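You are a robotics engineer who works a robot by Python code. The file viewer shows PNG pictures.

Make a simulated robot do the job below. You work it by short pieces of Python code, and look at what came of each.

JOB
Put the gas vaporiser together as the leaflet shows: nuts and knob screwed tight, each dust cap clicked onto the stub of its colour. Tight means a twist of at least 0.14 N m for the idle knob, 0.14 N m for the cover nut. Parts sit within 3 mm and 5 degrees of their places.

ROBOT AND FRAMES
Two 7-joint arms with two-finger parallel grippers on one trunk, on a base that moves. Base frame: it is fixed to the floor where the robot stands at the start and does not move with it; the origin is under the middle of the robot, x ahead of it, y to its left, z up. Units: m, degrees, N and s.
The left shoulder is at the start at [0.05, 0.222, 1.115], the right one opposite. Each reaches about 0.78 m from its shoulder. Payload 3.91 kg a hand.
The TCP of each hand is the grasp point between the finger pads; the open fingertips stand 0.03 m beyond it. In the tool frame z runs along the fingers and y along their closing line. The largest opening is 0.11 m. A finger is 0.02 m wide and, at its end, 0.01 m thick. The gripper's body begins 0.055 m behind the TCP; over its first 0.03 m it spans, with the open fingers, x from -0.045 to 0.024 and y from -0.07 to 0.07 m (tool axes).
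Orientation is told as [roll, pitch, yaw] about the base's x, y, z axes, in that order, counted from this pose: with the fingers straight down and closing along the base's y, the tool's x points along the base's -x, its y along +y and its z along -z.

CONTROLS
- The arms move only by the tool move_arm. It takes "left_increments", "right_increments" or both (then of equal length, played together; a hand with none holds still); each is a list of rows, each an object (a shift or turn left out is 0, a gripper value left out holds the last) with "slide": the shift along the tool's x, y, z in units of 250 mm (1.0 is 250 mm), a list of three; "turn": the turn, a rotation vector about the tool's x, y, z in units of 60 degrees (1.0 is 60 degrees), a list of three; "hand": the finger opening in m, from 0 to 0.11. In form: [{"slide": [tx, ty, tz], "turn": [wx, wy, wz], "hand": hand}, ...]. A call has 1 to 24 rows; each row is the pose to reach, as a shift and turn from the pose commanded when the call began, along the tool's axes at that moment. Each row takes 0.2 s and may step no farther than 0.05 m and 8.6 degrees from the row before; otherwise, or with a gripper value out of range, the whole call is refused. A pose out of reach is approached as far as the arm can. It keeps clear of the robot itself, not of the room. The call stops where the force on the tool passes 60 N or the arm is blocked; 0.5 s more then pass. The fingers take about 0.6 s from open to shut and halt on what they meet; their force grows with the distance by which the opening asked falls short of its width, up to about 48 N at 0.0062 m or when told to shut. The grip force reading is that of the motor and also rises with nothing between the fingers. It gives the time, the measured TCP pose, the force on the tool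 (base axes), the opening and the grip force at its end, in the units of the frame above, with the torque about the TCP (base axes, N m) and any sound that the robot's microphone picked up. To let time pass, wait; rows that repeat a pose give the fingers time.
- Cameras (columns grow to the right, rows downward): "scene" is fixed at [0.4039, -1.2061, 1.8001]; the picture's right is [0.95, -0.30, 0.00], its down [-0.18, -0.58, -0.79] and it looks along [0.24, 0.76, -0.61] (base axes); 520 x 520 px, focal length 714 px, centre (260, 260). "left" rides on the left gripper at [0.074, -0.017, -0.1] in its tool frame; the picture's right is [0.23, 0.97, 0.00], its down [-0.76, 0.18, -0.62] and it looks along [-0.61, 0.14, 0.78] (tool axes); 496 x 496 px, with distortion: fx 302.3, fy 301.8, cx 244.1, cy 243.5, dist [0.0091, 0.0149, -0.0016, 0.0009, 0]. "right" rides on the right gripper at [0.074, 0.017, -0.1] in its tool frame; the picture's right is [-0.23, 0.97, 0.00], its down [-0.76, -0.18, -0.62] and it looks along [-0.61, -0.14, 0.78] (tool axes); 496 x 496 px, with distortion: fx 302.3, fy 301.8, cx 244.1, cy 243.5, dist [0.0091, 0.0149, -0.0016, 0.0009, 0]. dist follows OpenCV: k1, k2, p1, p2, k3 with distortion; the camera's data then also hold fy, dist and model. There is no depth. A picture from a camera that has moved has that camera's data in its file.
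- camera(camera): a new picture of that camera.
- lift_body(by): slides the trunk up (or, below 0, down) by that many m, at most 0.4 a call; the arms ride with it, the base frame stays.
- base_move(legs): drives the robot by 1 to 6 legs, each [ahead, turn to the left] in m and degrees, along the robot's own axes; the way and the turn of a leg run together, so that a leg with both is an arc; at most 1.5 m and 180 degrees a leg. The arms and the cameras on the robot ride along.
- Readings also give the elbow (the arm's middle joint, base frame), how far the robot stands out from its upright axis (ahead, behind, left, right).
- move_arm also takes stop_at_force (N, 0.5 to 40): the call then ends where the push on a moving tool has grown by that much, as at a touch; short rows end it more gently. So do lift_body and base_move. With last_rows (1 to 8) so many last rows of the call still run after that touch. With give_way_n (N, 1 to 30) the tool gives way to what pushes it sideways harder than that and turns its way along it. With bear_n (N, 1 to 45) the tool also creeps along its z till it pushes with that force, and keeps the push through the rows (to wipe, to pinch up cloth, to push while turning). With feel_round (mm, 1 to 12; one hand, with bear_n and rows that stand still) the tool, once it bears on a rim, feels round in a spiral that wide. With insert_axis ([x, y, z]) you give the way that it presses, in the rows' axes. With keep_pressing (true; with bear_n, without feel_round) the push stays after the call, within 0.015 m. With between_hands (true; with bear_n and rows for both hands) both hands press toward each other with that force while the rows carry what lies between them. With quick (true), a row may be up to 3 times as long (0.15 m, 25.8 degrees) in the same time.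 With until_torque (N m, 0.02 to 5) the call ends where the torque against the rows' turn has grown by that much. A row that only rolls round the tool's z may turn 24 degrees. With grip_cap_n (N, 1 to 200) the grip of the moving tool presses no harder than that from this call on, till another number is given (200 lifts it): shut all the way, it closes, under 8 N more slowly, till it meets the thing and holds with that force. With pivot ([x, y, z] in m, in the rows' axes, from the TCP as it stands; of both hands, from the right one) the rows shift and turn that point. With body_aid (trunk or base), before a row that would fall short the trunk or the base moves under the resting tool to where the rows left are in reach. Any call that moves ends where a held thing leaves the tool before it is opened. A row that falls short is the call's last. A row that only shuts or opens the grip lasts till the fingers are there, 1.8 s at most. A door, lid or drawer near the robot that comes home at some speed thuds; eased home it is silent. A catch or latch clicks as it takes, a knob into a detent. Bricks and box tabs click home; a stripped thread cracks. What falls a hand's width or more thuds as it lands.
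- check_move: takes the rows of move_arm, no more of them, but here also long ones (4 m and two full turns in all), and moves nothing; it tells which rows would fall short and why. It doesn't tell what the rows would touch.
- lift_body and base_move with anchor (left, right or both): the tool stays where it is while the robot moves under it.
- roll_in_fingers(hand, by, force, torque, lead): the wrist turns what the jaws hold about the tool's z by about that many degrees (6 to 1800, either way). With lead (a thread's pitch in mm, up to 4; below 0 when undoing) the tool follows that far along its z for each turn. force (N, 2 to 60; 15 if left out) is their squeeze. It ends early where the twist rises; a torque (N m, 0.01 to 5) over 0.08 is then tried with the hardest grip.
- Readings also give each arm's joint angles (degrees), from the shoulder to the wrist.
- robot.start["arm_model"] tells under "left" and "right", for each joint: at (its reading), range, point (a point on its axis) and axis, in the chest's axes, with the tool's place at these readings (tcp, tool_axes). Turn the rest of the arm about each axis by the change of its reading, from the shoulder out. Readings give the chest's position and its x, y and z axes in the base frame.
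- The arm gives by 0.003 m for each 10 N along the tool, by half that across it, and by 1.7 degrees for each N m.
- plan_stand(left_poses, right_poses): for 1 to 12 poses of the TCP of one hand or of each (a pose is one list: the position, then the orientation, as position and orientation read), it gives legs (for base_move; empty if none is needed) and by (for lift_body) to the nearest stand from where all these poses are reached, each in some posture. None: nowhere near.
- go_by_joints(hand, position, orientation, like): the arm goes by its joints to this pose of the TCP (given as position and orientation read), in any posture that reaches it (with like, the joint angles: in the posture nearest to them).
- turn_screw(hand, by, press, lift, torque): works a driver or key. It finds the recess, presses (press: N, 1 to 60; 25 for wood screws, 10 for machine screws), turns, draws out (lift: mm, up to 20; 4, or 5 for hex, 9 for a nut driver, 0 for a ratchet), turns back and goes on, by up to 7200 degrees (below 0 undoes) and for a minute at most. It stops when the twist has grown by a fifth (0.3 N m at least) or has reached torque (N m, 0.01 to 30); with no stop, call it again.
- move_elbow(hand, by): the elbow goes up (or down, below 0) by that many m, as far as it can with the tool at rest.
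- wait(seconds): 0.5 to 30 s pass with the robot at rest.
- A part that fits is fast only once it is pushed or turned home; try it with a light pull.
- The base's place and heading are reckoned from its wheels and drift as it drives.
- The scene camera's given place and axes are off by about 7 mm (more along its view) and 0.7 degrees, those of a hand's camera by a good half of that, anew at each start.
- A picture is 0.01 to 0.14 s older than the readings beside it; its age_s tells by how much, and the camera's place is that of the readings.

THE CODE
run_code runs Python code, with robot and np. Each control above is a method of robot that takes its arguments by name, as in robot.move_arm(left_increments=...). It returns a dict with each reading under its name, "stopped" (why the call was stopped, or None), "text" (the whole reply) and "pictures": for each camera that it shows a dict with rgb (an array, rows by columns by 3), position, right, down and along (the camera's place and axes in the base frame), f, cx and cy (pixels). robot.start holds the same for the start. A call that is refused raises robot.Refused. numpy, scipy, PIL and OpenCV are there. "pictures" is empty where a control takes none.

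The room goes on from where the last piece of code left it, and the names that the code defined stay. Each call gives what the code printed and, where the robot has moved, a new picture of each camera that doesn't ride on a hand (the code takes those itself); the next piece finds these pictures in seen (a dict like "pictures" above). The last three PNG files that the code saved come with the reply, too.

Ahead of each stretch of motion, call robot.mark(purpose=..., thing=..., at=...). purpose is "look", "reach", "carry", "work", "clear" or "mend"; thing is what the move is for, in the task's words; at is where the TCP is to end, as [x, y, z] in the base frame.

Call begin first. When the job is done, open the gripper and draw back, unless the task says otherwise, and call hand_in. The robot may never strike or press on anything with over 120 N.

Request:
begin()

```text
The code runs in /workdir/runs/start0.
clock: 0.0
left_position: [0.3546, 0.1912, 1.1424]
left_orientation: [-0.1, 0.0, 0.1]
left_wrist_force: [0.7, -0.1, 0.1]
left_moment: [-0.02, 0.02, -0.01]
left_finger_gap: 0.1101
left_finger_force: 0.1
left_joint angles: [131.5, 47.8, -97.4, 107.9, 124.0, -103.5, 62.5]
left_elbow: [0.2138, 0.4292, 1.2545]
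right_position: [0.3247, -0.1037, 1.2025]
right_orientation: [0.1, 0.0, 0.0]
right_wrist_force: [-0.1, 0.3, 0.3]
right_moment: [-0.03, 0.0, -0.05]
right_finger_gap: 0.1101
right_finger_force: 0.1
right_joint angles: [121.5, 30.3, -72.4, 99.8, -54.0, 115.2, -97.8]
right_elbow: [0.2724, -0.3557, 1.2583]
trunk travel left (down, up): [-0.357, 0.126]
robot x, y, heading: [-0.0011, 0.0004, 0.2]
stands out: [0.401, 0.293, 0.493, 0.422]
chest position: [0.0006, 0.0002, 1.1145]
chest axes: [[1.0, 0.0, 0.0], [0.0, 1.0, 0.0], [0.0, 0.0, 1.0]]
at 0 s; pictures: scene
```

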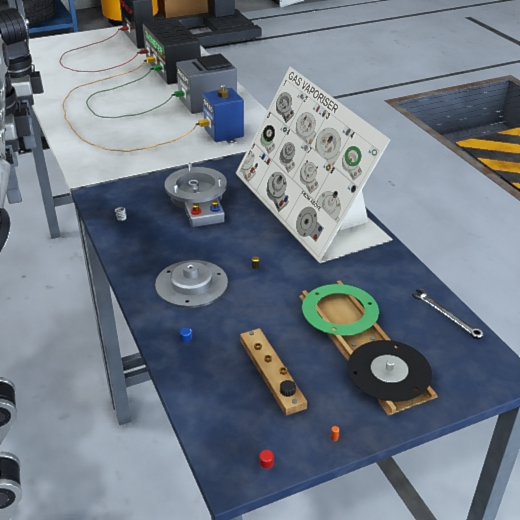

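```python
from PIL import Image
import cv2, json
print(robot.start.keys())
def show(p,name,scale=2,crop=None):
    im=Image.fromarray(p['rgb'] if isinstance(p,dict) else p)
    if crop: im=im.crop(crop)
    im=im.resize((int(im.width*scale),int(im.height*scale)),Image.LANCZOS)
    im.save(name)
P={}
for c in ['scene','left','right']:
    r=robot.camera(camera=c)
    P[c]=r['pictures'][c]
    print({k:v for k,v in P[c].items() if k!='rgb'})
    show(P[c],c+'.png')
print(r['text'])
print(r.keys())
print(robot.start['arm_model'])
```

```text
dict_keys(['stopped', 'text', 'clock', 'left_position', 'left_orientation', 'left_wrist_force', 'left_moment', 'left_finger_gap', 'left_finger_force', 'left_joint angles', 'left_elbow', 'right_position', 'right_orientation', 'right_wrist_force', 'right_moment', 'right_finger_gap', 'right_finger_force', 'right_joint angles', 'right_elbow', 'trunk travel left (down, up)', 'robot x, y, heading', 'stands out', 'chest position', 'chest axes', 'pictures', 'arm_model'])
{'position': array([ 0.4039, -1.2061,  1.8001]), 'right': array([ 0.9539, -0.3   ,  0.    ]), 'down': array([-0.183 , -0.5819, -0.7924]), 'along': array([ 0.2378,  0.7559, -0.61  ]), 'f': 714.3, 'cx': 260.0, 'cy': 260.0, 'age_s': 0.037}
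{'position': array([0.2815, 0.1739, 1.2428]), 'right': array([-0.2275,  0.9738, -0.0014]), 'down': array([0.7622, 0.1789, 0.6221]), 'along': array([ 0.6061,  0.1404, -0.783 ]), 'f': 302.3, 'cx': 244.1, 'cy': 243.5, 'fy': 301.8, 'dist': array([ 0.0091,  0.0149, -0.0016,  0.0009,  0.    ]), 'model': 'radial', 'age_s': 0.039}
{'position': array([ 0.2517, -0.0878,  1.3016]), 'right': array([2.267e-01, 9.740e-01, 1.000e-04]), 'down': array([ 0.762 , -0.1774,  0.6228]), 'along': array([ 0.6066, -0.1411, -0.7824]), 'f': 302.3, 'cx': 244.1, 'cy': 243.5, 'fy': 301.8, 'dist': array([ 0.0091,  0.0149, -0.0016,  0.0009,  0.    ]), 'model': 'radial', 'age_s': 0.049}
taken
dict_keys(['stopped', 'text', 'taken', 'pictures'])
{'left': {'at': [131.52, 47.82, -97.43, 107.95, 123.99, -103.5, 62.49], 'range': [[-66.0, 170.0], [-23.0, 147.0], [-147.0, 147.0], [2.0, 144.0], [-164.0, 164.0], [-115.0, 115.0], [-172.0, 172.0]], 'point': [[0.05, 0.1578, 0.0], [0.05, 0.2222, 0.0], [0.0949, 0.2884, 0.0397], [0.2123, 0.4295, 0.1403], [0.2673, 0.36, 0.1727], [0.3555, 0.1913, 0.2185], [0.3555, 0.1912, 0.1635]], 'axis': [[0.0, -1.0, 0.0], [-0.6629, 0.0, 0.7487], [-0.5028, -0.741, -0.4451], [0.5855, 0.0869, -0.806], [-0.4501, 0.8617, -0.2341], [-0.8863, -0.463, -0.0002], [-0.0004, 0.0004, 1.0]], 'slides': [False, False, False, False, False, False, False], 'tcp': [0.3555, 0.1912, 0.0285], 'tool_axes': [[-1.0, -0.0012, -0.0004], [-0.0012, 1.0, -0.0004], [0.0004, -0.0004, -1.0]]}, 'right': {'at': [121.53, 30.29, -72.36, 99.76, -54.04, 115.16, -97.8], 'range': [[-66.0, 170.0], [-23.0, 147.0], [-147.0, 147.0], [2.0, 144.0], [-164.0, 164.0], [-115.0, 115.0], [-172.0, 172.0]], 'point': [[0.05, -0.1578, 0.0], [0.05, -0.2222, 0.0], [0.1157, -0.2673, 0.0403], [0.2741, -0.3559, 0.1446], [0.3007, -0.2804, 0.1944],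 [0.3248, -0.1049, 0.2778], [0.3248, -0.1048, 0.2228]], 'axis': [[0.0, -1.0, 0.0], [0.5229, 0.0, -0.8524], [0.736, -0.5044, 0.4515], [-0.6287, -0.2617, 0.7323], [0.1228, 0.8964, 0.4258], [-0.9907, 0.1357, -0.0001], [0.0001, 0.0007, -1.0]], 'slides': [False, False, False, False, False, False, False], 'tcp': [0.3248, -0.1047, 0.0878], 'tool_axes': [[-1.0, 0.0, -0.0001], [0.0, 1.0, 0.0007], [0.0001, 0.0007, -1.0]]}}
at 0 s; pictures: scene.png, left.png, right.png
```

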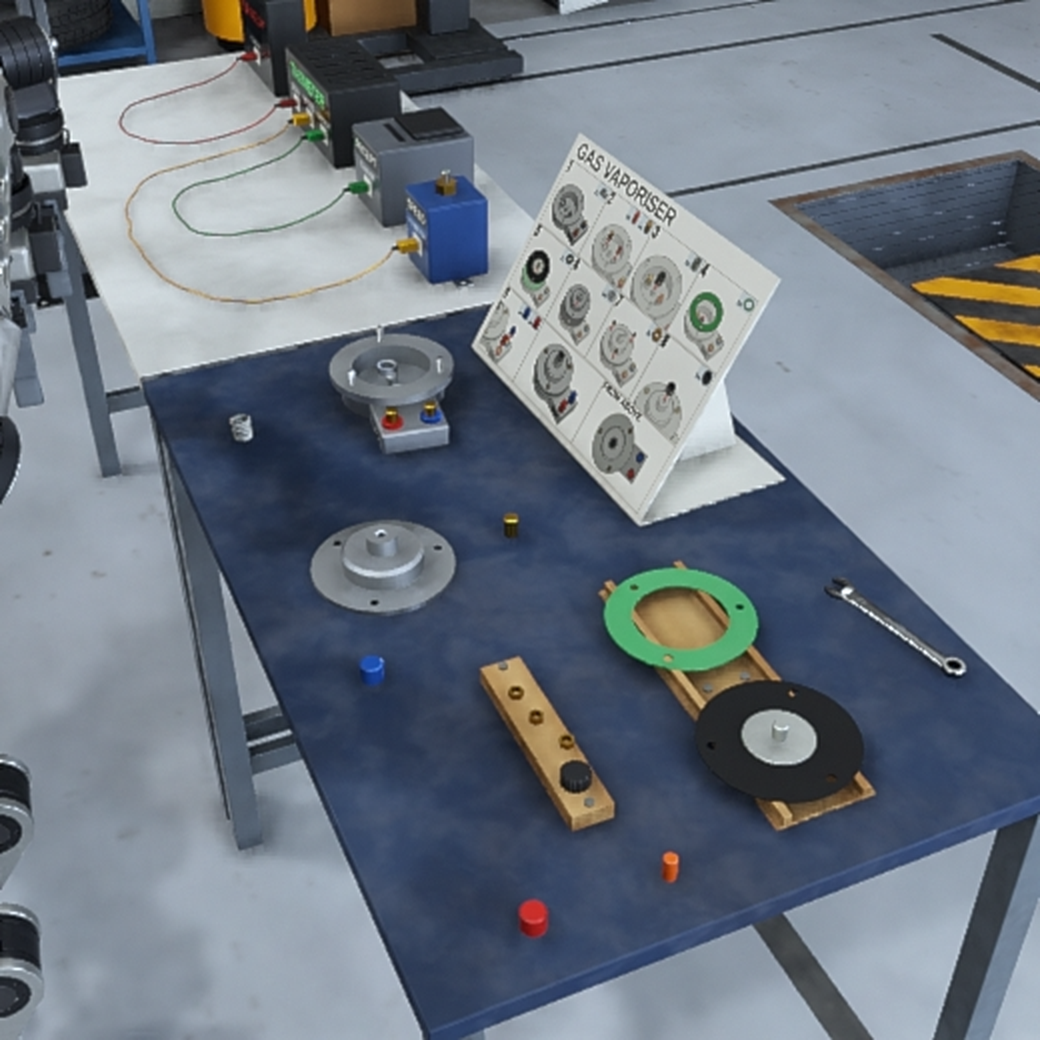

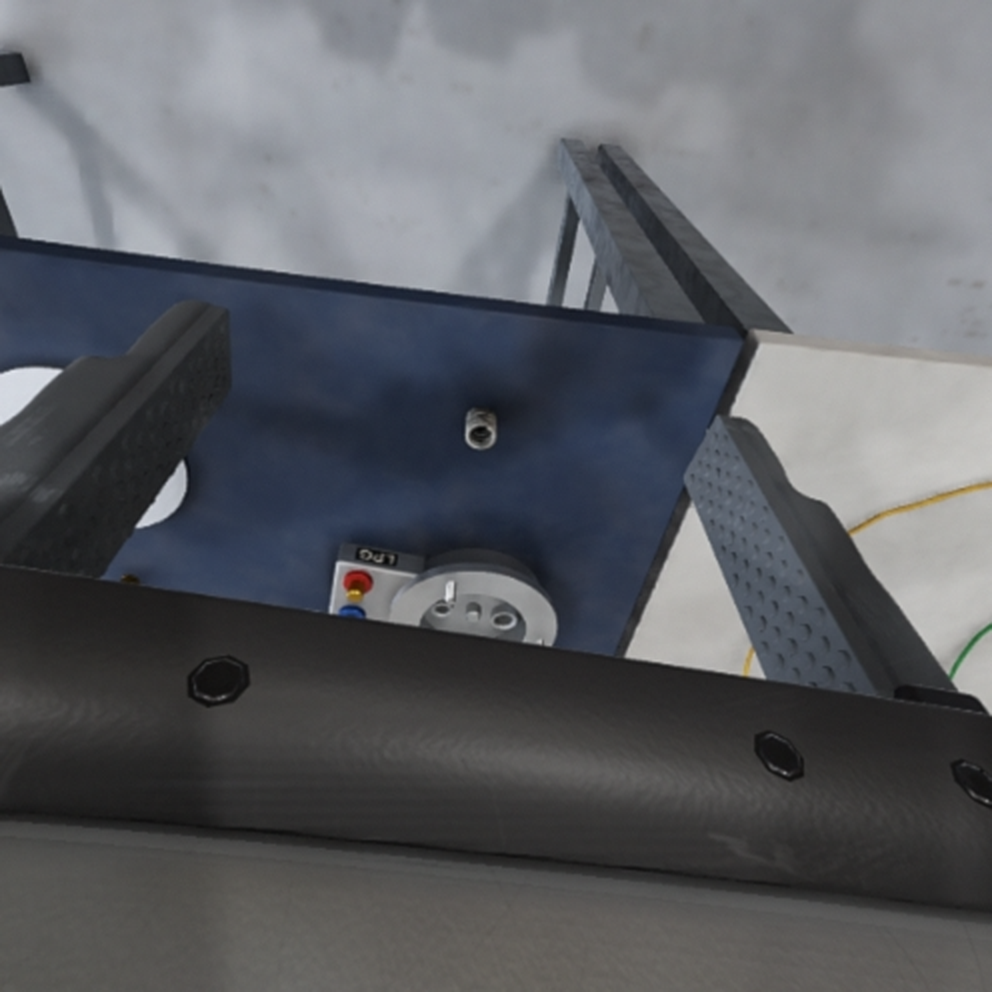

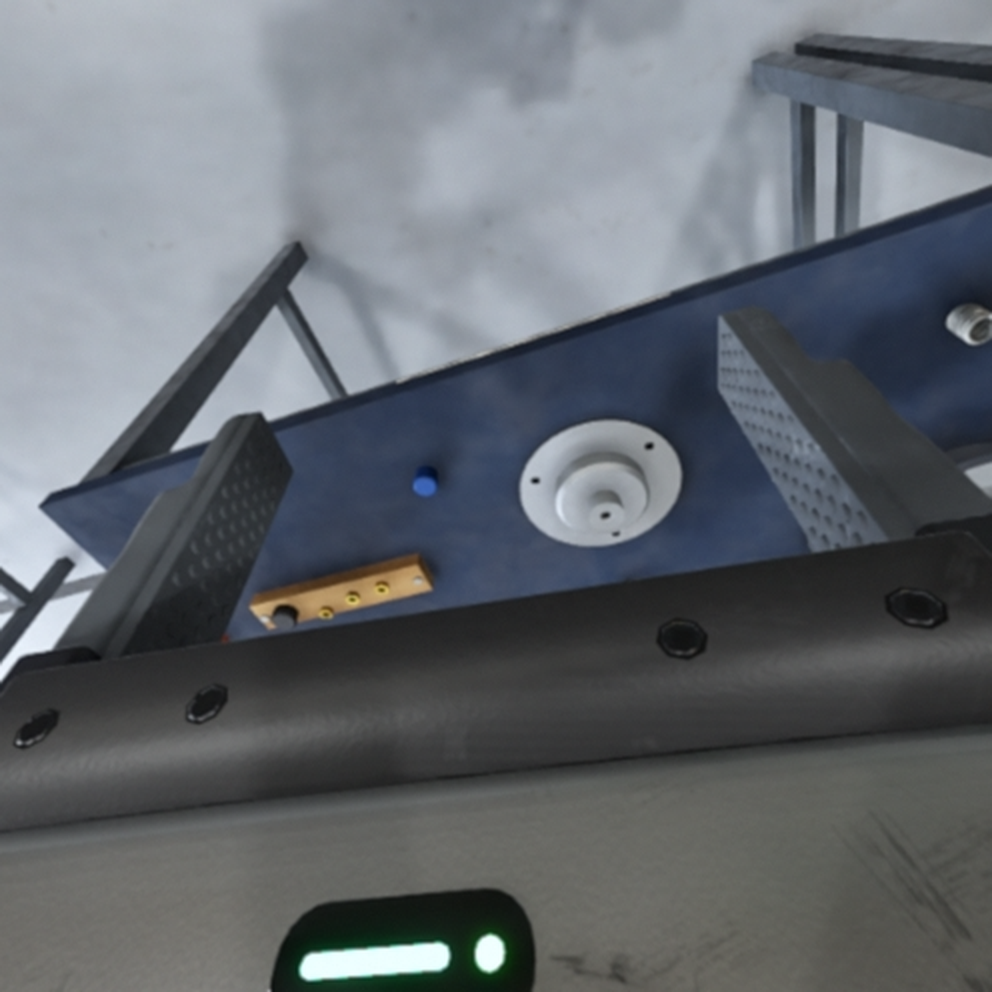

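```python
ims=[robot.camera(camera='scene')['pictures']['scene']['rgb'].astype(float) for i in range(8)]
print(np.std(ims,axis=0).mean())
S0=np.mean(ims,axis=0).clip(0,255).astype(np.uint8)
src=np.float32([[581,133],[780,280],[640,524],[472,345]])/2-0.25
W,H=1200,1000
M=cv2.getPerspectiveTransform(src,np.float32([[0,0],[W,0],[W,H],[0,H]]))
Image.fromarray(cv2.warpPerspective(S0,M,(W,H),flags=cv2.INTER_LANCZOS4)).save('leaf.png')
show(S0,'a.png',6,(100,140,280,320))
show(S0,'b.png',4,(230,250,500,490))
```

```text
0.6984636224683166
at 0 s; pictures: leaf.png, a.png, b.png
```

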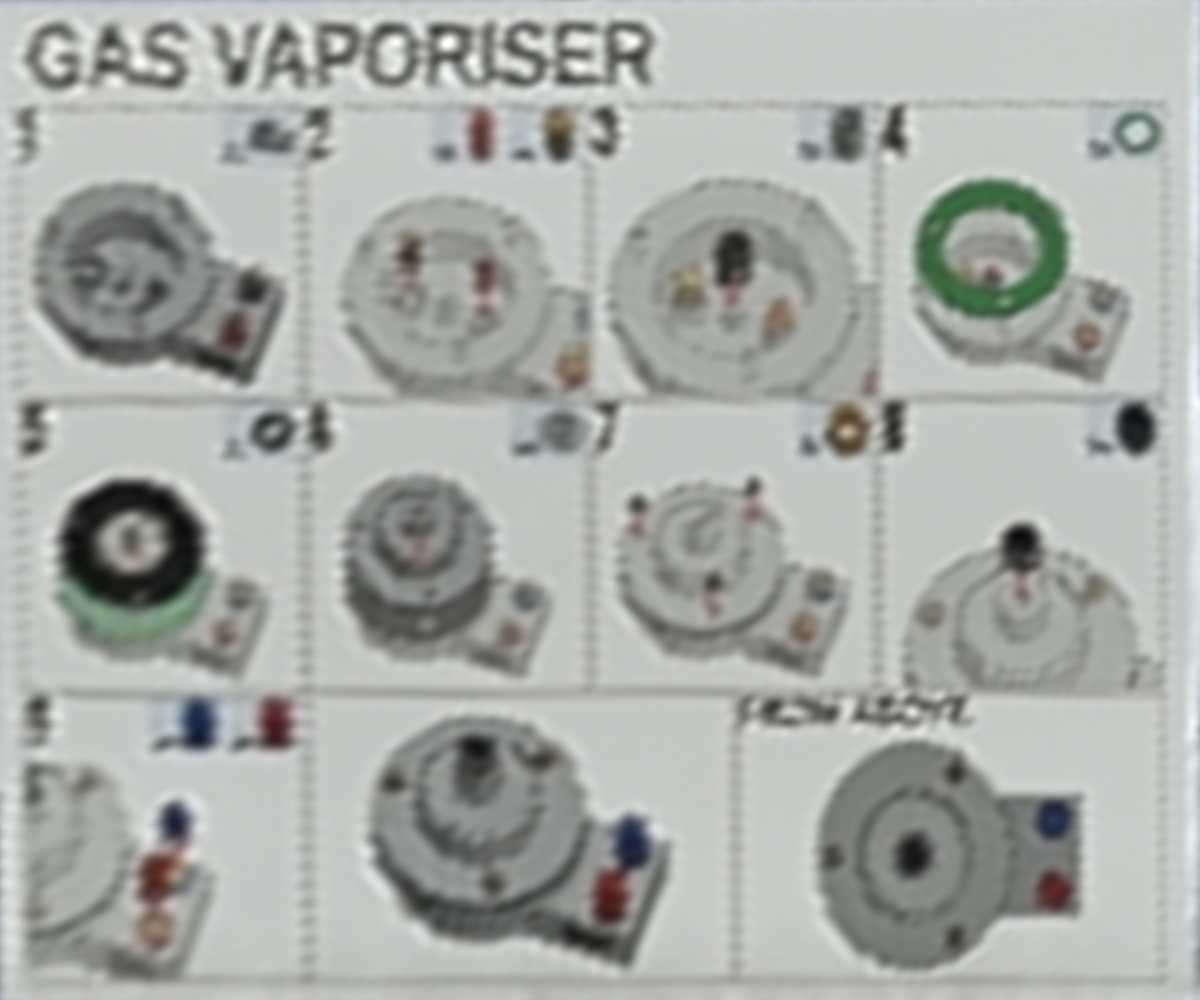

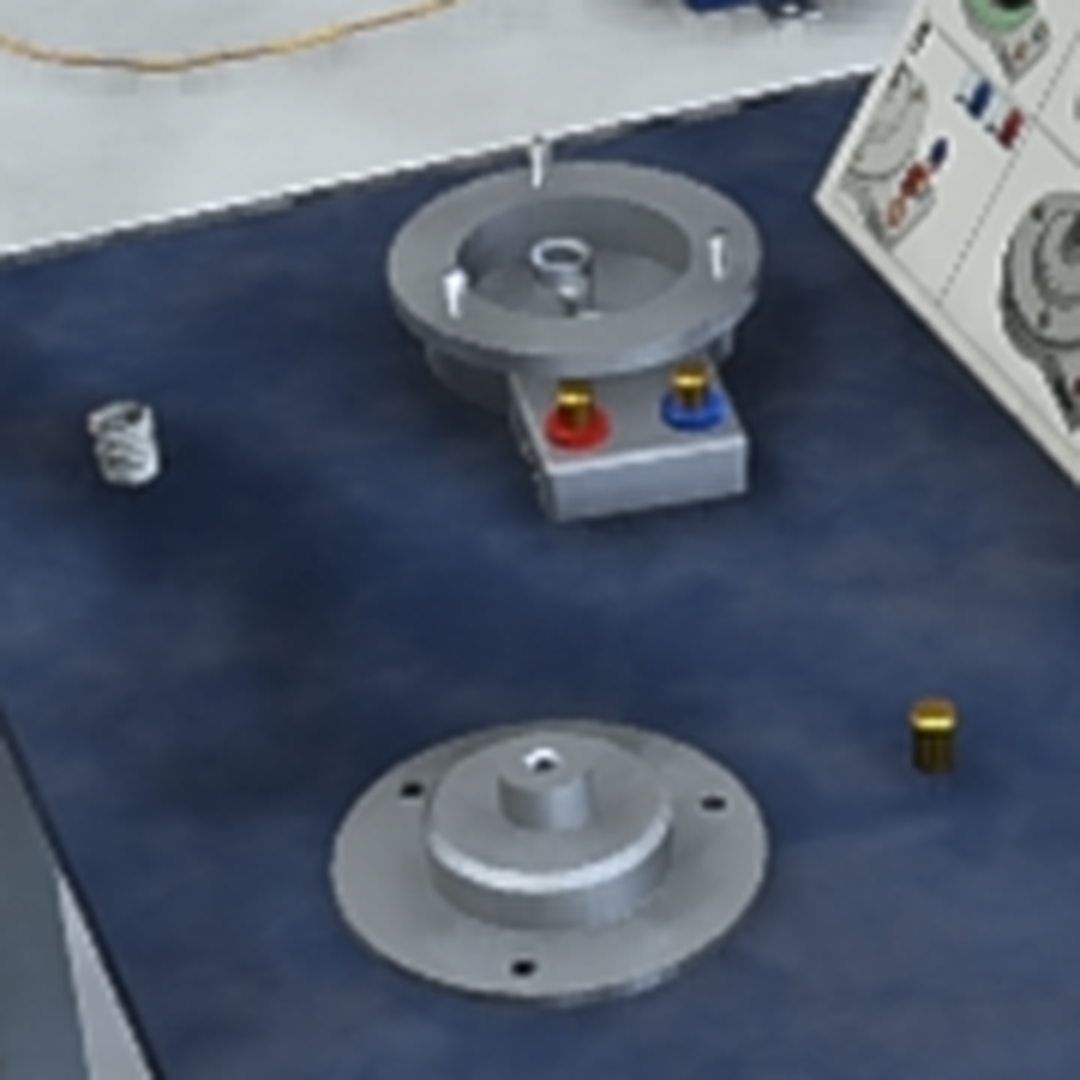

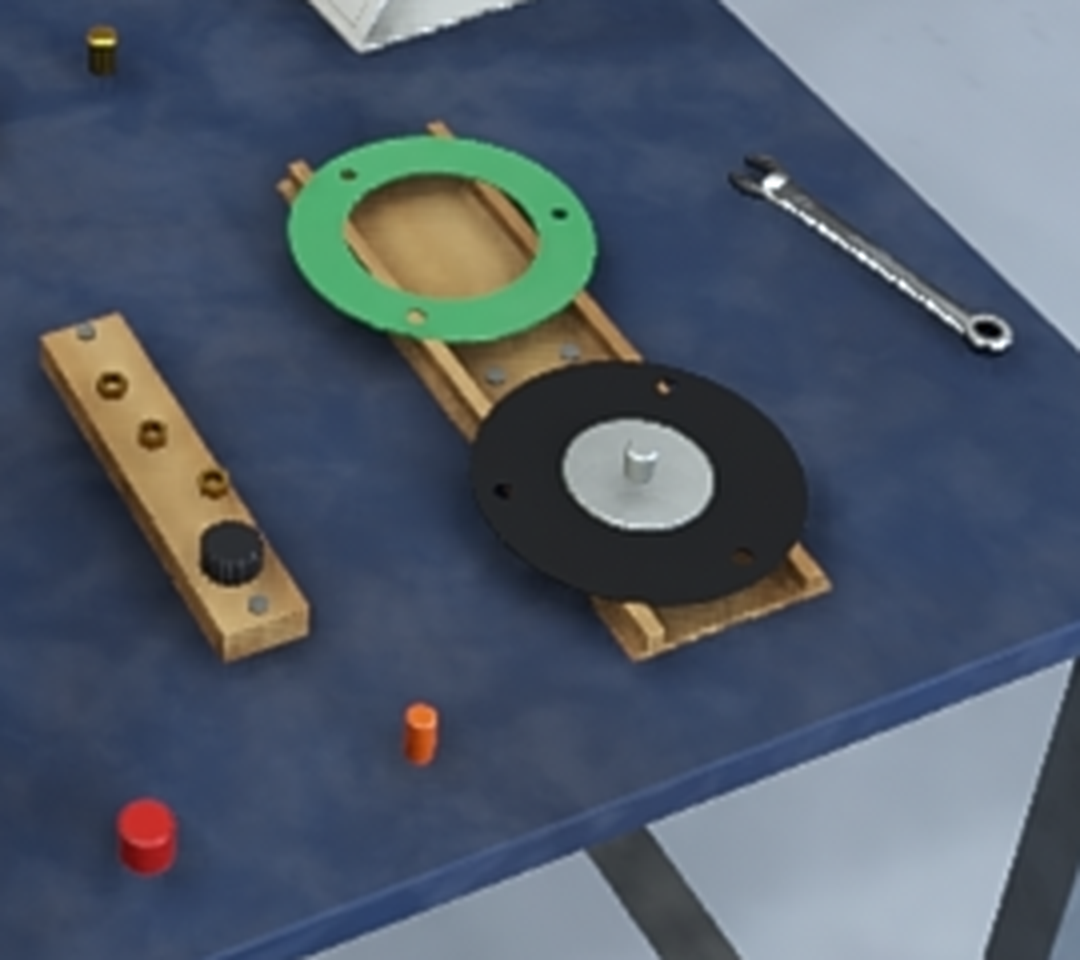

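```python
from scipy.spatial.transform import Rotation as Rot
from scipy.optimize import least_squares
np.set_printoptions(precision=4,suppress=True,linewidth=150)
def KD(p):
    return np.array([[p['f'],0,p['cx']],[0,p.get('fy',p['f']),p['cy']],[0,0,1.]]), np.array(p.get('dist',np.zeros(5)),float)
def RC(p):
    R=np.array([p['right'],p['down'],p['along']],float).T
    u,s,vt=np.linalg.svd(R); return u@vt
def ray(p,uv):
    K,D=KD(p)
    n=cv2.undistortPoints(np.array(uv,float).reshape(-1,1,2),K,D).reshape(-1,2)
    d=np.c_[n,np.ones(len(n))]@RC(p).T
    d/=np.linalg.norm(d,axis=1)[:,None]
    return d[0] if np.ndim(uv)==1 else d
def proj(p,X):
    K,D=KD(p)
    Xc=(np.array(X,float).reshape(-1,3)-p['position'])@RC(p)
    uv=cv2.projectPoints(Xc.reshape(-1,1,3),np.zeros(3),np.zeros(3),K,D)[0].reshape(-1,2)
    return uv[0] if np.ndim(X)==1 else uv
def onz(p,uv,z):
    d=ray(p,uv); o=np.array(p['position'])
    t=(z-o[2])/d[...,2]
    return o+d*(t[...,None] if d.ndim>1 else t)
def tri(obs):
    A=np.zeros((3,3));b=np.zeros(3)
    for p,uv in obs:
        d=ray(p,uv);Mx=np.eye(3)-np.outer(d,d);A+=Mx;b+=Mx@p['position']
    X=np.linalg.solve(A,b)
    return X,[np.round(proj(p,X)-uv,1) for p,uv in obs]
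Sc,L0,R0=P['scene'],P['left'],P['right']
print('cover hole top',tri([(Sc,(190.2,267.2)),(R0,(302.7,257.5))]))
print('cover h1',tri([(Sc,(168.7,271.7)),(R0,(324.5,223))]))
print('cover h2',tri([(Sc,(187.3,301.2)),(R0,(267.7,240.5))]))
print('cover h3',tri([(Sc,(218.8,273.8)),(R0,(308,266.7))]))
print('blue top',tri([(Sc,(186,332)),(R0,(212.5,243))]))
print('table corner',tri([(Sc,(71,189)),(L0,(374,168))]))
print('table corner2',tri([(Sc,(214,516)),(R0,(21,253))]))
print('spring top',tri([(Sc,(120,209.5)),(L0,(240.5,217)),(R0,(491,165))]))
print('nut1',tri([(Sc,(258,346)),(R0,(191,294.5))]))
print('nut3',tri([(Sc,(283.3,370.6)),(R0,(163,306.5))]))
print('seat',tri([(Sc,(193.3,182.5)),(L0,(252.5,310.5))]))
print('red stub top',tri([(Sc,(195.7,205)),(L0,(177.5,298.5))]))
show(L0,'a.png',6,(140,180,300,340))
show(R0,'b.png',4,(110,190,360,330))
```

```text
cover hole top (array([ 0.6139, -0.0679,  0.9001]), [array([ 0.7, -1.1]), array([-0.8, -1.3])])
cover h1 (array([ 0.5765, -0.0201,  0.8613]), [array([ 0.9, -1.2]), array([-1. , -1.5])])
cover h2 (array([ 0.593 , -0.1242,  0.8605]), [array([ 1. , -1.2]), array([-0.9, -1.4])])
cover h3 (array([ 0.6755, -0.0585,  0.8612]), [array([ 0.7, -1.2]), array([-0.8, -1.3])])
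blue top (array([ 0.5688, -0.2219,  0.8701]), [array([ 1. , -1.1]), array([-0.8, -1.3])])
table corner (array([0.4118, 0.3848, 0.8548]), [array([ 0.6, -0.5]), array([ 0.1, -1.3])])
table corner2 (array([ 0.5252, -0.6006,  0.8471]), [array([ 1.8, -1.4]), array([-1.2, -1.4])])
spring top (array([0.5145, 0.2204, 0.8796]), [array([ 1.7, -1.4]), array([-1.4, -1.5]), array([ 1.1, -2.5])])
nut1 (array([ 0.6857, -0.3034,  0.8755]), [array([ 0.9, -1.2]), array([-0.7, -1.2])])
nut3 (array([ 0.7099, -0.3754,  0.8746]), [array([ 0.8, -1.1]), array([-0.6, -0.9])])
seat (array([0.7035, 0.2864, 0.8823]), [array([ 0.9, -2.1]), array([-0.7, -3. ])])
red stub top (array([0.6785, 0.1515, 0.9036]), [array([ 0.9, -1.6]), array([-0.4, -2.5])])
at 0 s; pictures: a.png, b.png
```

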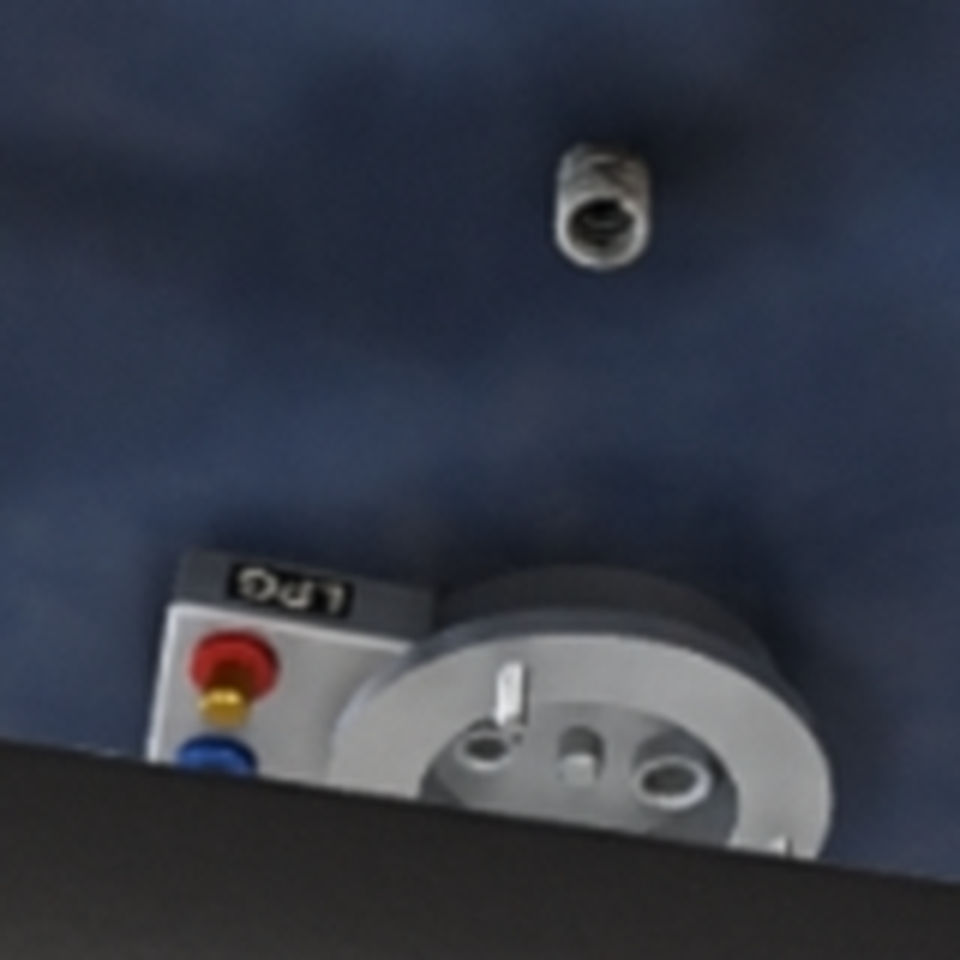

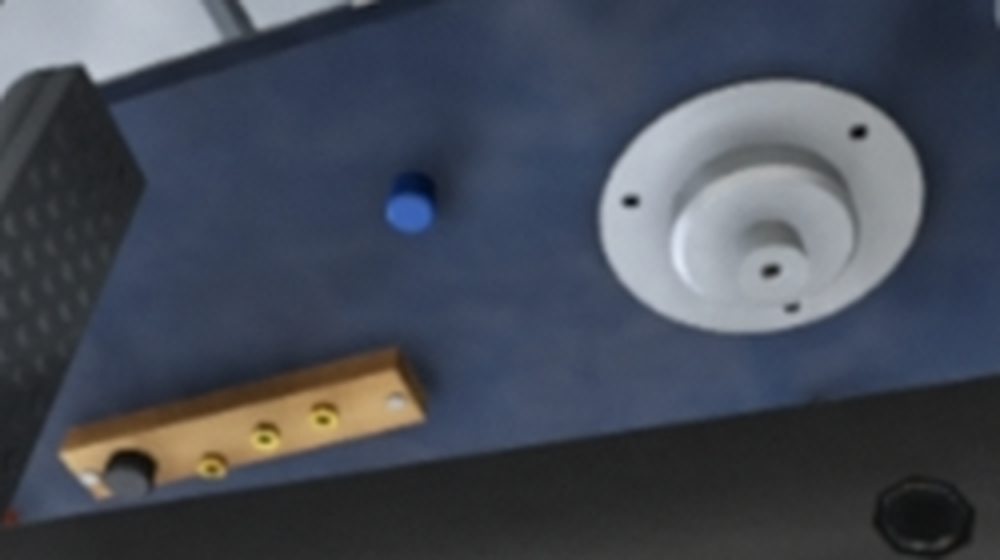

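```python
ZT=0.853
pts={'brass':((255.5,267),ZT),'orange':((335.3,439),ZT),'red':((266.8,464),ZT),'blue':((186,338),ZT),'spring':((121,218),ZT),
'gasket':((340.5,309),ZT+0.02),'diaph':((389.8,369),ZT+0.02),'knob':((288,386),ZT+0.035),'body':((195.7,184),ZT+0.045),'spanner1':((417,293),ZT),'spanner2':((477,333),ZT),
'leafBL':((236,172.5),ZT),'leafBR':((320,262),ZT),'leafbase':((392,239),ZT),'tabNL':((71,189),ZT),'tabNR':((214,516),ZT),'tabFar':((520,358),ZT),'white':((29,37),ZT)}
for k,(uv,z) in pts.items(): print(k,onz(Sc,uv,z))
for uv in [(123,423),(56,237)]: print(onz(Sc,uv,0))
for uv in [(287,71),(305,73)]: print(onz(L0,uv,0))
for uv in [(148,123),(378,30),(402,20)]: print(onz(R0,uv,0))
print(robot.start['text'])
import inspect
print([m for m in dir(robot) if not m.startswith('_')])
```

```text
brass [ 0.7565 -0.0531  0.853 ]
orange [ 0.7465 -0.5285  0.853 ]
red [ 0.6243 -0.5415  0.853 ]
blue [ 0.5656 -0.2224  0.853 ]
spring [0.5096 0.2202 0.853 ]
gasket [ 0.8682 -0.2541  0.873 ]
diaph [ 0.8899 -0.4291  0.873 ]
knob [ 0.6994 -0.4257  0.888 ]
body [0.698  0.2436 0.898 ]
spanner1 [ 1.0469 -0.2349  0.853 ]
spanner2 [ 1.1014 -0.3765  0.853 ]
leafBL [0.8251 0.3399 0.853 ]
leafBR [ 0.8949 -0.0782  0.853 ]
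leafbase [ 1.081  -0.0477  0.853 ]
tabNL [0.4102 0.3862 0.853 ]
tabNR [ 0.5212 -0.6058  0.853 ]
tabFar [ 1.1417 -0.4591  0.853 ]
white [0.3684 1.4961 0.853 ]
[0.4336 0.3432 0.    ]
[ 0.3153  1.4435 -0.    ]
[0.4367 0.3663 0.    ]
[0.4281 0.4315 0.    ]
[ 0.545  -0.5671  0.    ]
[0.4396 0.3474 0.    ]
[0.4311 0.4246 0.    ]
clock: 0.0
left_position: [0.3546, 0.1912, 1.1424]
left_orientation: [-0.1, 0.0, 0.1]
left_wrist_force: [0.7, -0.1, 0.1]
left_moment: [-0.02, 0.02, -0.01]
left_finger_gap: 0.1101
left_finger_force: 0.1
left_joint angles: [131.5, 47.8, -97.4, 107.9, 124.0, -103.5, 62.5]
left_elbow: [0.2138, 0.4292, 1.2545]
right_position: [0.3247, -0.1037, 1.2025]
right_orientation: [0.1, 0.0, 0.0]
right_wrist_force: [-0.1, 0.3, 0.3]
right_moment: [-0.03, 0.0, -0.05]
right_finger_gap: 0.1101
right_finger_force: 0.1
right_joint angles: [121.5, 30.3, -72.4, 99.8, -54.0, 115.2, -97.8]
right_elbow: [0.2724, -0.3557, 1.2583]
trunk travel left (down, up): [-0.357, 0.126]
robot x, y, heading: [-0.0011, 0.0004, 0.2]
stands out: [0.401, 0.293, 0.493, 0.422]
chest position: [0.0006, 0.0002, 1.1145]
chest axes: [[1.0, 0.0, 0.0], [0.0, 1.0, 0.0], [0.0, 0.0, 1.0]]
['Refused', 'start']
at 0 s; pictures: none, as the robot has not moved
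```

```python
show(S0,'a.png',4,(0,0,130,270))
show(S0,'b.png',4,(0,260,160,520))
for z in [0.05,0.1,0.15,0.2]:
    print(z,onz(Sc,(15,400),z),onz(Sc,(20,480),z))
for z in [0.5,0.7,0.9,1.0]:
    print(z,onz(Sc,(10,225),z))
print(robot.plan_stand(right_poses=[[0.7465,-0.5285,0.89,0,0,0],[0.70,0.245,0.92,0,0,0],[0.89,-0.43,0.91,0,0,0]]))
print(robot.plan_stand(right_poses=[[0.7465,-0.5285,0.89,0,0,0],[0.70,0.245,0.92,0,0,45]]))
print(robot.plan_stand(right_poses=[[0.89,-0.43,0.91,0,0,0]]))
print(robot.plan_stand(right_poses=[[0.95,-0.33,0.91,0,0,0]]))
print(robot.plan_stand(right_poses=[[1.05,-0.3,0.89,0,0,0]]))
```

```text
0.05 [0.1174 0.497  0.05  ] [0.1188 0.1822 0.05  ]
0.1 [0.1256 0.4483 0.1   ] [0.127  0.1425 0.1   ]
0.15 [0.1337 0.3997 0.15  ] [0.1351 0.1028 0.15  ]
0.2 [0.1419 0.351  0.2   ] [0.1433 0.0632 0.2   ]
0.5 [0.2056 0.8184 0.5   ]
0.7 [0.2361 0.5069 0.7   ]
0.9 [0.2666 0.1955 0.9   ]
1.0 [0.2818 0.0398 1.    ]
{'stopped': None, 'text': 'legs: [[0.0, -36.9], [0.375, 0.0], [0.0, 126.9]]\nby: 0.0', 'legs': [[0.0, -36.9], [0.375, 0.0], [0.0, 126.9]], 'by': 0.0, 'pictures': {}}
{'stopped': None, 'text': 'legs: [[0.0, -18.4], [0.2372, 0.0], [0.0, 78.4]]\nby: 0.0', 'legs': [[0.0, -18.4], [0.2372, 0.0], [0.0, 78.4]], 'by': 0.0, 'pictures': {}}
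{'stopped': None, 'text': 'legs: [[0.0, -26.6], [0.3354, 0.0], [0.0, 56.6]]\nby: 0.0', 'legs': [[0.0, -26.6], [0.3354, 0.0], [0.0, 56.6]], 'by': 0.0, 'pictures': {}}
{'stopped': None, 'text': 'legs: [[0.0, -26.6], [0.3354, 0.0], [0.0, 56.6]]\nby: 0.0', 'legs': [[0.0, -26.6], [0.3354, 0.0], [0.0, 56.6]], 'by': 0.0, 'pictures': {}}
{'stopped': None, 'text': 'legs: [[0.0, -45.0], [0.4243, 0.0], [0.0, 135.0]]\nby: 0.0', 'legs': [[0.0, -45.0], [0.4243, 0.0], [0.0, 135.0]], 'by': 0.0, 'pictures': {}}
at 0 s; pictures: scene, a.png, b.png
```

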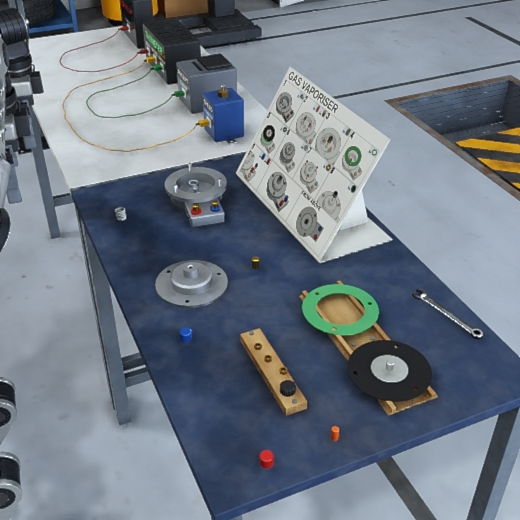

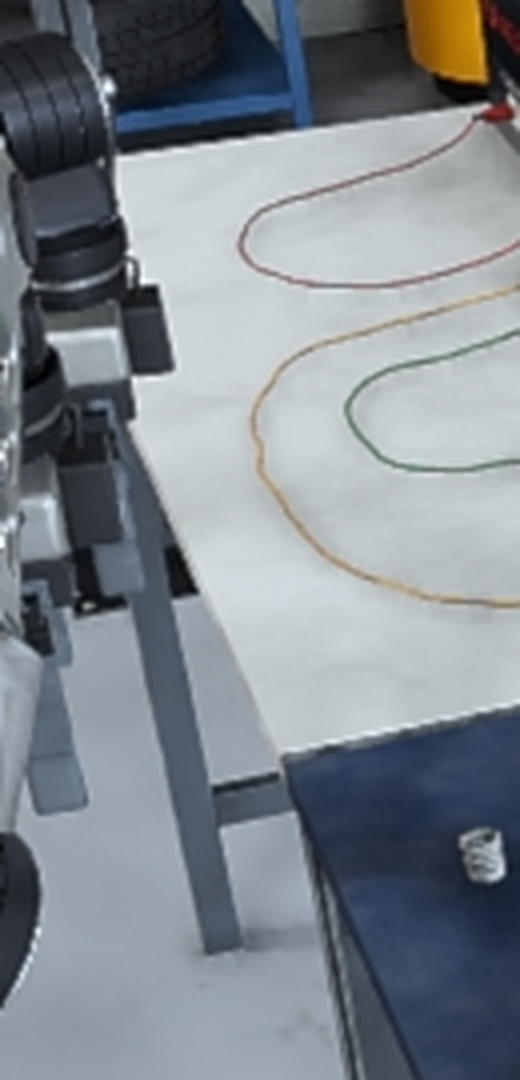

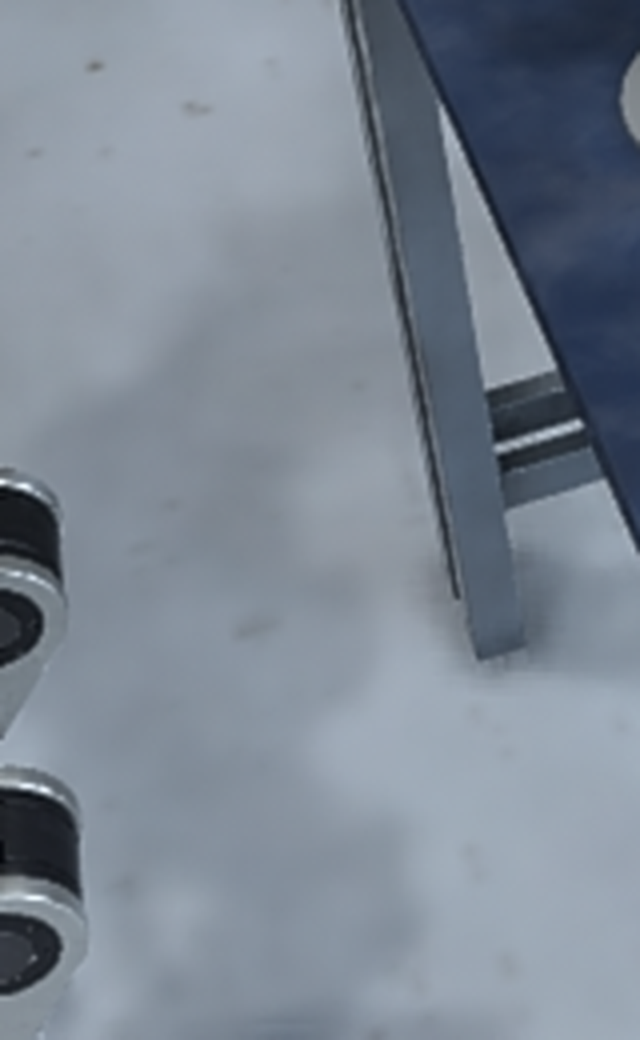

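```python
AM=robot.start['arm_model']
R_DOWN=np.diag([-1.,1,-1])
def rpy2R(o): return Rot.from_euler('xyz',o,degrees=True).as_matrix()@R_DOWN
def R2rpy(R): return Rot.from_matrix(R@R_DOWN.T).as_euler('xyz',degrees=True)
def Rz(a): return Rot.from_euler('z',a,degrees=True).as_matrix()
def fk(hand,q):
    m=AM[hand];R=np.eye(3);t=np.zeros(3);pts=[]
    for i in range(7):
        p=np.array(m['point'][i]);a=np.array(m['axis'][i]);a=a/np.linalg.norm(a)
        pts.append(R@p+t)
        Ri=Rot.from_rotvec(a*np.radians(q[i]-m['at'][i])).as_matrix()
        t=R@(p-Ri@p)+t;R=R@Ri
    return R@np.array(m['tcp'])+t,R@np.array(m['tool_axes']).T,np.array(pts)
ST=dict(robot.start)
def row_to(p0,R0_,p,R,hand=None):
    d={'slide':list(map(float,R0_.T@(np.array(p)-p0)/0.25)),'turn':list(map(float,np.degrees(Rot.from_matrix(R0_.T@R).as_rotvec())/60))}
    if hand is not None: d['hand']=float(hand)
    return d
def chk_from(hand,base,poses):
    bx,by,th=base
    p0=np.array(ST[hand+'_position']);R0_=rpy2R(ST[hand+'_orientation'])
    rows=[row_to(p0,R0_,Rz(-th)@(np.array(p[:3])-[bx,by,0]),rpy2R([0,0,p[3]-th])) for p in poses]
    return robot.check_move(**{hand+'_increments':rows})
base=(0.27,0.02,30)
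T={'orange':[0.7465,-0.5285,0.89,-20],'body':[0.70,0.245,0.92,60],'farstud':[0.70,0.305,0.94,60],'diaph':[0.89,-0.43,0.91,0],'gasket':[0.81,-0.254,0.89,0],'cover':[0.615,-0.068,0.91,30],'blue':[0.567,-0.222,0.885,0],'red':[0.624,-0.5415,0.885,0],'nut':[0.686,-0.303,0.90,0],'brass':[0.7565,-0.053,0.89,30],'spring':[0.51,0.22,0.89,60]}
for k,v in T.items():
    r=chk_from('right',base,[[v[0],v[1],v[2]+0.08,v[3]],v]); print(k,r['text'])
print(r)
```

```text
orange right hand would fall short: row 1, 2 (row 1: joint 1, 6 at its end (1 is at the shoulder); short by 0.423 m and 32.0 degrees; another posture of the arm reaches the last pose; with body_aid the robot looks for a place from which the rows are in reach)
body every row is in reach
farstud every row is in reach
diaph right hand would fall short: row 1, 2 (row 1: joint 1, 6 at its end (1 is at the shoulder); short by 0.278 m and 14.0 degrees; another posture of the arm reaches the last pose; with body_aid the robot looks for a place from which the rows are in reach)
gasket every row is in reach
cover right hand would fall short: row 1, 2 (row 1: joint 4 at its end (1 is at the shoulder); short by 0.008 m and 0.0 degrees; the last pose is in reach with the trunk moved by -0.1 m; with body_aid the robot looks for a place from which the rows are in reach)
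blue right hand would fall short: row 1, 2 (row 1: joint 4 at its end (1 is at the shoulder); short by 0.168 m and 12.0 degrees; the last pose is in reach with the trunk moved by -0.2 m; with body_aid the robot looks for a place from which the rows are in reach)
red right hand would fall short: row 1, 2 (row 1: joint 1, 6 at its end (1 is at the shoulder); short by 0.433 m and 19.0 degrees; another posture of the arm reaches the last pose; with body_aid the robot looks for a place from which the rows are in reach)
nut every row is in reach
brass every row is in reach
spring every row is in reach
{'stopped': None, 'text': 'every row is in reach', 'every row is in reach': '', 'pictures': {}}
at 0 s; pictures: scene
```

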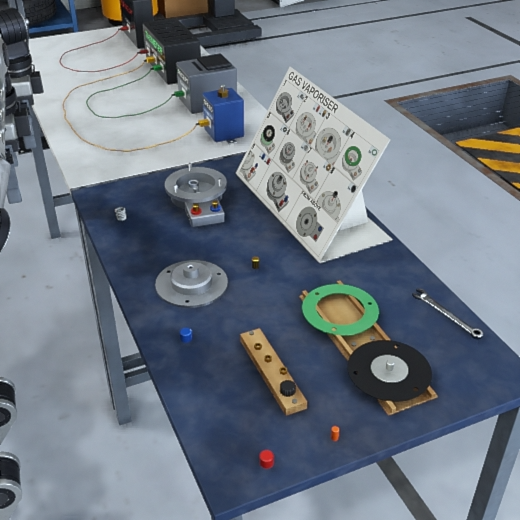

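```python
import time
def mk(hand):
    m=AM[hand]
    A=np.array(m['axis']);A/=np.linalg.norm(A,axis=1)[:,None]
    return dict(A=A,P=np.array(m['point']),at=np.array(m['at']),lo=np.array(m['range'])[:,0],hi=np.array(m['range'])[:,1],tcp=np.array(m['tcp']),Rt=np.array(m['tool_axes']).T,
      K=np.array([[[0,-a[2],a[1]],[a[2],0,-a[0]],[-a[1],a[0],0]] for a in A]))
MM={h:mk(h) for h in ['left','right']}
def fkb(hand,Q):
    m=MM[hand];N=len(Q);R=np.tile(np.eye(3),(N,1,1));t=np.zeros((N,3));Ps=[];As=[]
    for i in range(7):
        Ps.append(R@m['P'][i]+t);As.append(R@m['A'][i])
        a=np.radians(Q[:,i]-m['at'][i])[:,None,None];K=m['K'][i]
        Ri=np.eye(3)+np.sin(a)*K+(1-np.cos(a))*(K@K)
        t=np.einsum('nij,nj->ni',R,m['P'][i]-Ri@m['P'][i])+t;R=R@Ri
    return R@m['tcp']+t,R@m['Rt'],np.stack(Ps,1),np.stack(As,1)
for h in MM:
    Pm=MM[h]['P'];print(h,np.linalg.norm(Pm[3]-Pm[1]),np.linalg.norm(Pm[5]-Pm[3]),np.linalg.norm(MM[h]['tcp']-Pm[5]))
def ikb(hand,Pt,Rt,Q0,it=60,null=0.3):
    m=MM[hand];Q=Q0.copy();mid=(m['lo']+m['hi'])/2;half=(m['hi']-m['lo'])/2
    for k in range(it):
        p,R,Ps,As=fkb(hand,Q)
        e=np.c_[Pt-p,0.2*Rot.from_matrix(Rt@R.transpose(0,2,1)).as_rotvec()]
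        n=np.linalg.norm(e,axis=1,keepdims=True);ec=e*np.minimum(1,0.04/(n+1e-9))
        J=np.concatenate([np.cross(As,p[:,None]-Ps),0.2*As],2).transpose(0,2,1)
        Ji=J.transpose(0,2,1)@np.linalg.inv(J@J.transpose(0,2,1)+1e-4*np.eye(6))
        g=(np.exp(-(Q-m['lo'])/12)-np.exp(-(m['hi']-Q)/12))*null*(k<it-6)
        dq=np.einsum('nij,nj->ni',Ji,ec)+np.einsum('nij,nj->ni',np.eye(7)-Ji@J,g)
        Q=np.clip(Q+np.degrees(dq),m['lo'],m['hi'])
    return Q,n[:,0],Ps[:,3],np.minimum(Q-m['lo'],m['hi']-Q)
def evalbase(hand,base,T,zc=1.1145,verbose=True,rel=None):
    bx,by,th=base
    Pt=np.array([Rz(-th)@(np.array(v[:3])-[bx,by,zc]) for v in T.values()])
    sh=MM[hand]['P'][1]
    az=np.degrees(np.arctan2(Pt[:,1]-sh[1],Pt[:,0]-sh[0]))
    yw=az+rel if rel is not None else np.array([v[3]-th for v in T.values()])
    Rt=np.array([rpy2R([0,0,a]) for a in yw])
    Q,n,el,mg=ikb(hand,Pt,Rt,np.tile(MM[hand]['at'],(len(Pt),1)),it=100)
    if verbose:
        for i,k in enumerate(T): print(k.ljust(8),'yaw',round(yw[i]+th),'d',round(np.linalg.norm((Pt[i]-sh)[:2]),3),np.round(Q[i]),'err',round(n[i],3),'elbow z',round(el[i,2]+zc,3),'margin',round(mg[i].min()),mg[i].argmin()+1)
    return n,mg.min(1)
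evalbase('right',(0.27,0.02,30),T,rel=0)
print()
evalbase('right',(0.27,0.02,30),T,zc=1.22,rel=0)
print()
evalbase('left',(0.27,0.02,30),T,zc=1.18,rel=0);
```

```text
left 0.29832644871013364 0.28872256579630207 0.19000002631578766
right 0.29833816383426376 0.288641178628414 0.19000010526312874
orange   yaw -50 d 0.499 [  75.  114.  -92.   71.  -79.   77. -145.] err 0.0 elbow z 1.141 margin 27 7
body     yaw 55 d 0.48 [  98.   13. -102.   78.  -80.   81. -141.] err 0.0 elbow z 1.15 margin 31 7
farstud  yaw 59 d 0.53 [  97.   -0.  -99.   59.  -79.   86. -151.] err 0.0 elbow z 1.147 margin 21 7
diaph    yaw -31 d 0.545 [  92.   87.  -95.   52.  -88.   87. -154.] err 0.0 elbow z 1.114 margin 18 7
gasket   yaw -15 d 0.4 [  84.   95.  -91.  101.  -91.   83. -128.] err 0.0 elbow z 1.115 margin 32 6
cover    yaw 23 d 0.206 [  95.   78. -100.  144.  -93.   86. -104.] err 0.016 elbow z 1.119 margin 0 4
blue     yaw -28 d 0.161 [  62.  132.  -88.  144. -100.   66.  -96.] err 0.086 elbow z 1.201 margin 0 4
red      yaw -63 d 0.442 [  63.  134.  -99.   90.  -69.   63. -138.] err 0.0 elbow z 1.2 margin 13 2
nut      yaw -31 d 0.304 [  69.  122.  -84.  125.  -88.   75. -116.] err 0.0 elbow z 1.166 margin 19 4
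brass    yaw 16 d 0.345 [  94.   70. -101.  115.  -92.   83. -121.] err 0.0 elbow z 1.118 margin 29 4
spring   yaw 77 d 0.377 [  97.    4. -102.  107.  -87.   77. -125.] err 0.0 elbow z 1.144 margin 27 2

orange   yaw -50 d 0.499 [  76.  105. -115.   64.  -67.   58. -149.] err 0.0 elbow z 1.226 margin 23 7
body     yaw 55 d 0.48 [  83.   11. -102.   74.  -93.   76. -141.] err 0.0 elbow z 1.182 margin 31 7
farstud  yaw 59 d 0.53 [  84.   -1.  -99.   55.  -90.   79. -151.] err 0.0 elbow z 1.184 margin 21 7
diaph    yaw -31 d 0.545 [  66.   81.  -91.   44.  -75.   70. -158.] err 0.0 elbow z 1.192 margin 14 7
gasket   yaw -15 d 0.4 [  70.   89.  -96.   95.  -93.   64. -127.] err 0.0 elbow z 1.209 margin 45 7
cover    yaw 23 d 0.206 [  68.   74.  -99.  140. -118.   76. -103.] err 0.0 elbow z 1.18 margin 4 4
blue     yaw -28 d 0.161 [  45.  109. -102.  144. -133.   49.  -72.] err 0.004 elbow z 1.273 margin 0 4
red      yaw -63 d 0.442 [  68.  123. -118.   83.  -66.   47. -139.] err 0.0 elbow z 1.267 margin 24 2
nut      yaw -31 d 0.304 [  62.  112.  -99.  119.  -99.   54. -110.] err 0.0 elbow z 1.261 margin 25 4
brass    yaw 16 d 0.345 [  74.   66.  -98.  109. -104.   71. -120.] err 0.0 elbow z 1.18 margin 35 4
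spring   yaw 77 d 0.377 [  77.    4. -105.  101. -106.   77. -126.] err 0.0 elbow z 1.15 margin 27 2

orange   yaw -55 d 0.94 [ 67. -23. -98.  20.  71. -89.  32.] err 0.808 elbow z 1.076 margin 0 2
body     yaw 1 d 0.498 [  88.    5. -101.   70.   92.  -79.   36.] err 0.0 elbow z 1.165 margin 28 2
farstud  yaw 8 d 0.502 [  91.   11. -102.   69.   95.  -79.   35.] err 0.0 elbow z 1.181 margin 34 2
diaph    yaw -44 d 0.958 [ 75. -23. -95.   9.  73. -82.  25.] err 0.779 elbow z 1.109 margin 0 2
gasket   yaw -39 d 0.782 [ 71. -23. -93.  11.  73. -84.  15.] err 0.563 elbow z 1.093 margin 0 2
cover    yaw -36 d 0.514 [ 74. -23. -94.  66.  76. -89.  33.] err 0.097 elbow z 1.105 margin 0 2
blue     yaw -52 d 0.587 [ 54. -23. -97.  58.  61. -96.  29.] err 0.305 elbow z 1.024 margin 0 2
red      yaw -62 d 0.886 [  62.  -23. -100.   35.   69.  -91.   37.] err 0.749 elbow z 1.055 margin 0 2
nut      yaw -48 d 0.725 [ 66. -23. -96.  33.  71. -90.  24.] err 0.498 elbow z 1.072 margin 0 2
brass    yaw -28 d 0.626 [ 74. -23. -92.  23.  76. -83.  13.] err 0.27 elbow z 1.106 margin 0 2
spring   yaw -3 d 0.308 [  86.   25. -107.  121.   77.  -76.   65.] err 0.0 elbow z 1.154 margin 23 4
at 0 s; pictures: none, as the robot has not moved
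```

```python
def endpose(legs,s=(0,0,0)):
    x,y,th=s
    for d,t in legs:
        ch=d*np.sinc(np.radians(t)/2/np.pi)
        x+=ch*np.cos(np.radians(th+t/2));y+=ch*np.sin(np.radians(th+t/2));th+=t
    return np.array([x,y,th])
for x in [0.8,0.87,0.95,1.0]:
    r=robot.plan_stand(left_poses=[[x,0.1,1.0,0,0,0]],right_poses=[[x,-0.3,1.0,0,0,0]])
    print(x,r['text'],endpose(r['legs']) if r.get('legs') else None)
s=least_squares(lambda v:(endpose([[v[0],v[1]],[v[0],29.8-v[1]]],(-0.001,0,0.2))-[0.261,0.017,30])[:2],[0.13,-10],x_scale=[0.01,1]).x
print(s)
for z in [0.35,0.4,0.45,0.5]:
    print(z,onz(Sc,(16,410),z),onz(Sc,(21,490),z))
print(onz(Sc,(0,290),0.85))
```

```text
0.8 legs: [[0.0, -14.0], [0.3092, 0.0], [0.0, 14.0]]
by: 0.0 [ 0.3    -0.0748  0.    ]
0.87 legs: [[0.0, -14.0], [0.3092, 0.0], [0.0, 14.0]]
by: 0.1 [ 0.3    -0.0748  0.    ]
0.95 legs: None
by: None None
1.0 legs: None
by: None None
[ 0.1336 -7.7462]
0.35 [0.1676 0.1689 0.35  ] [ 0.1687 -0.0849  0.35  ]
0.4 [0.1757 0.1215 0.4   ] [ 0.1768 -0.1236  0.4   ]
0.45 [0.1839 0.0741 0.45  ] [ 0.1849 -0.1622  0.45  ]
0.5 [0.192  0.0267 0.5   ] [ 0.193  -0.2009  0.5   ]
[0.2309 0.0355 0.85  ]
at 0 s; pictures: scene
```

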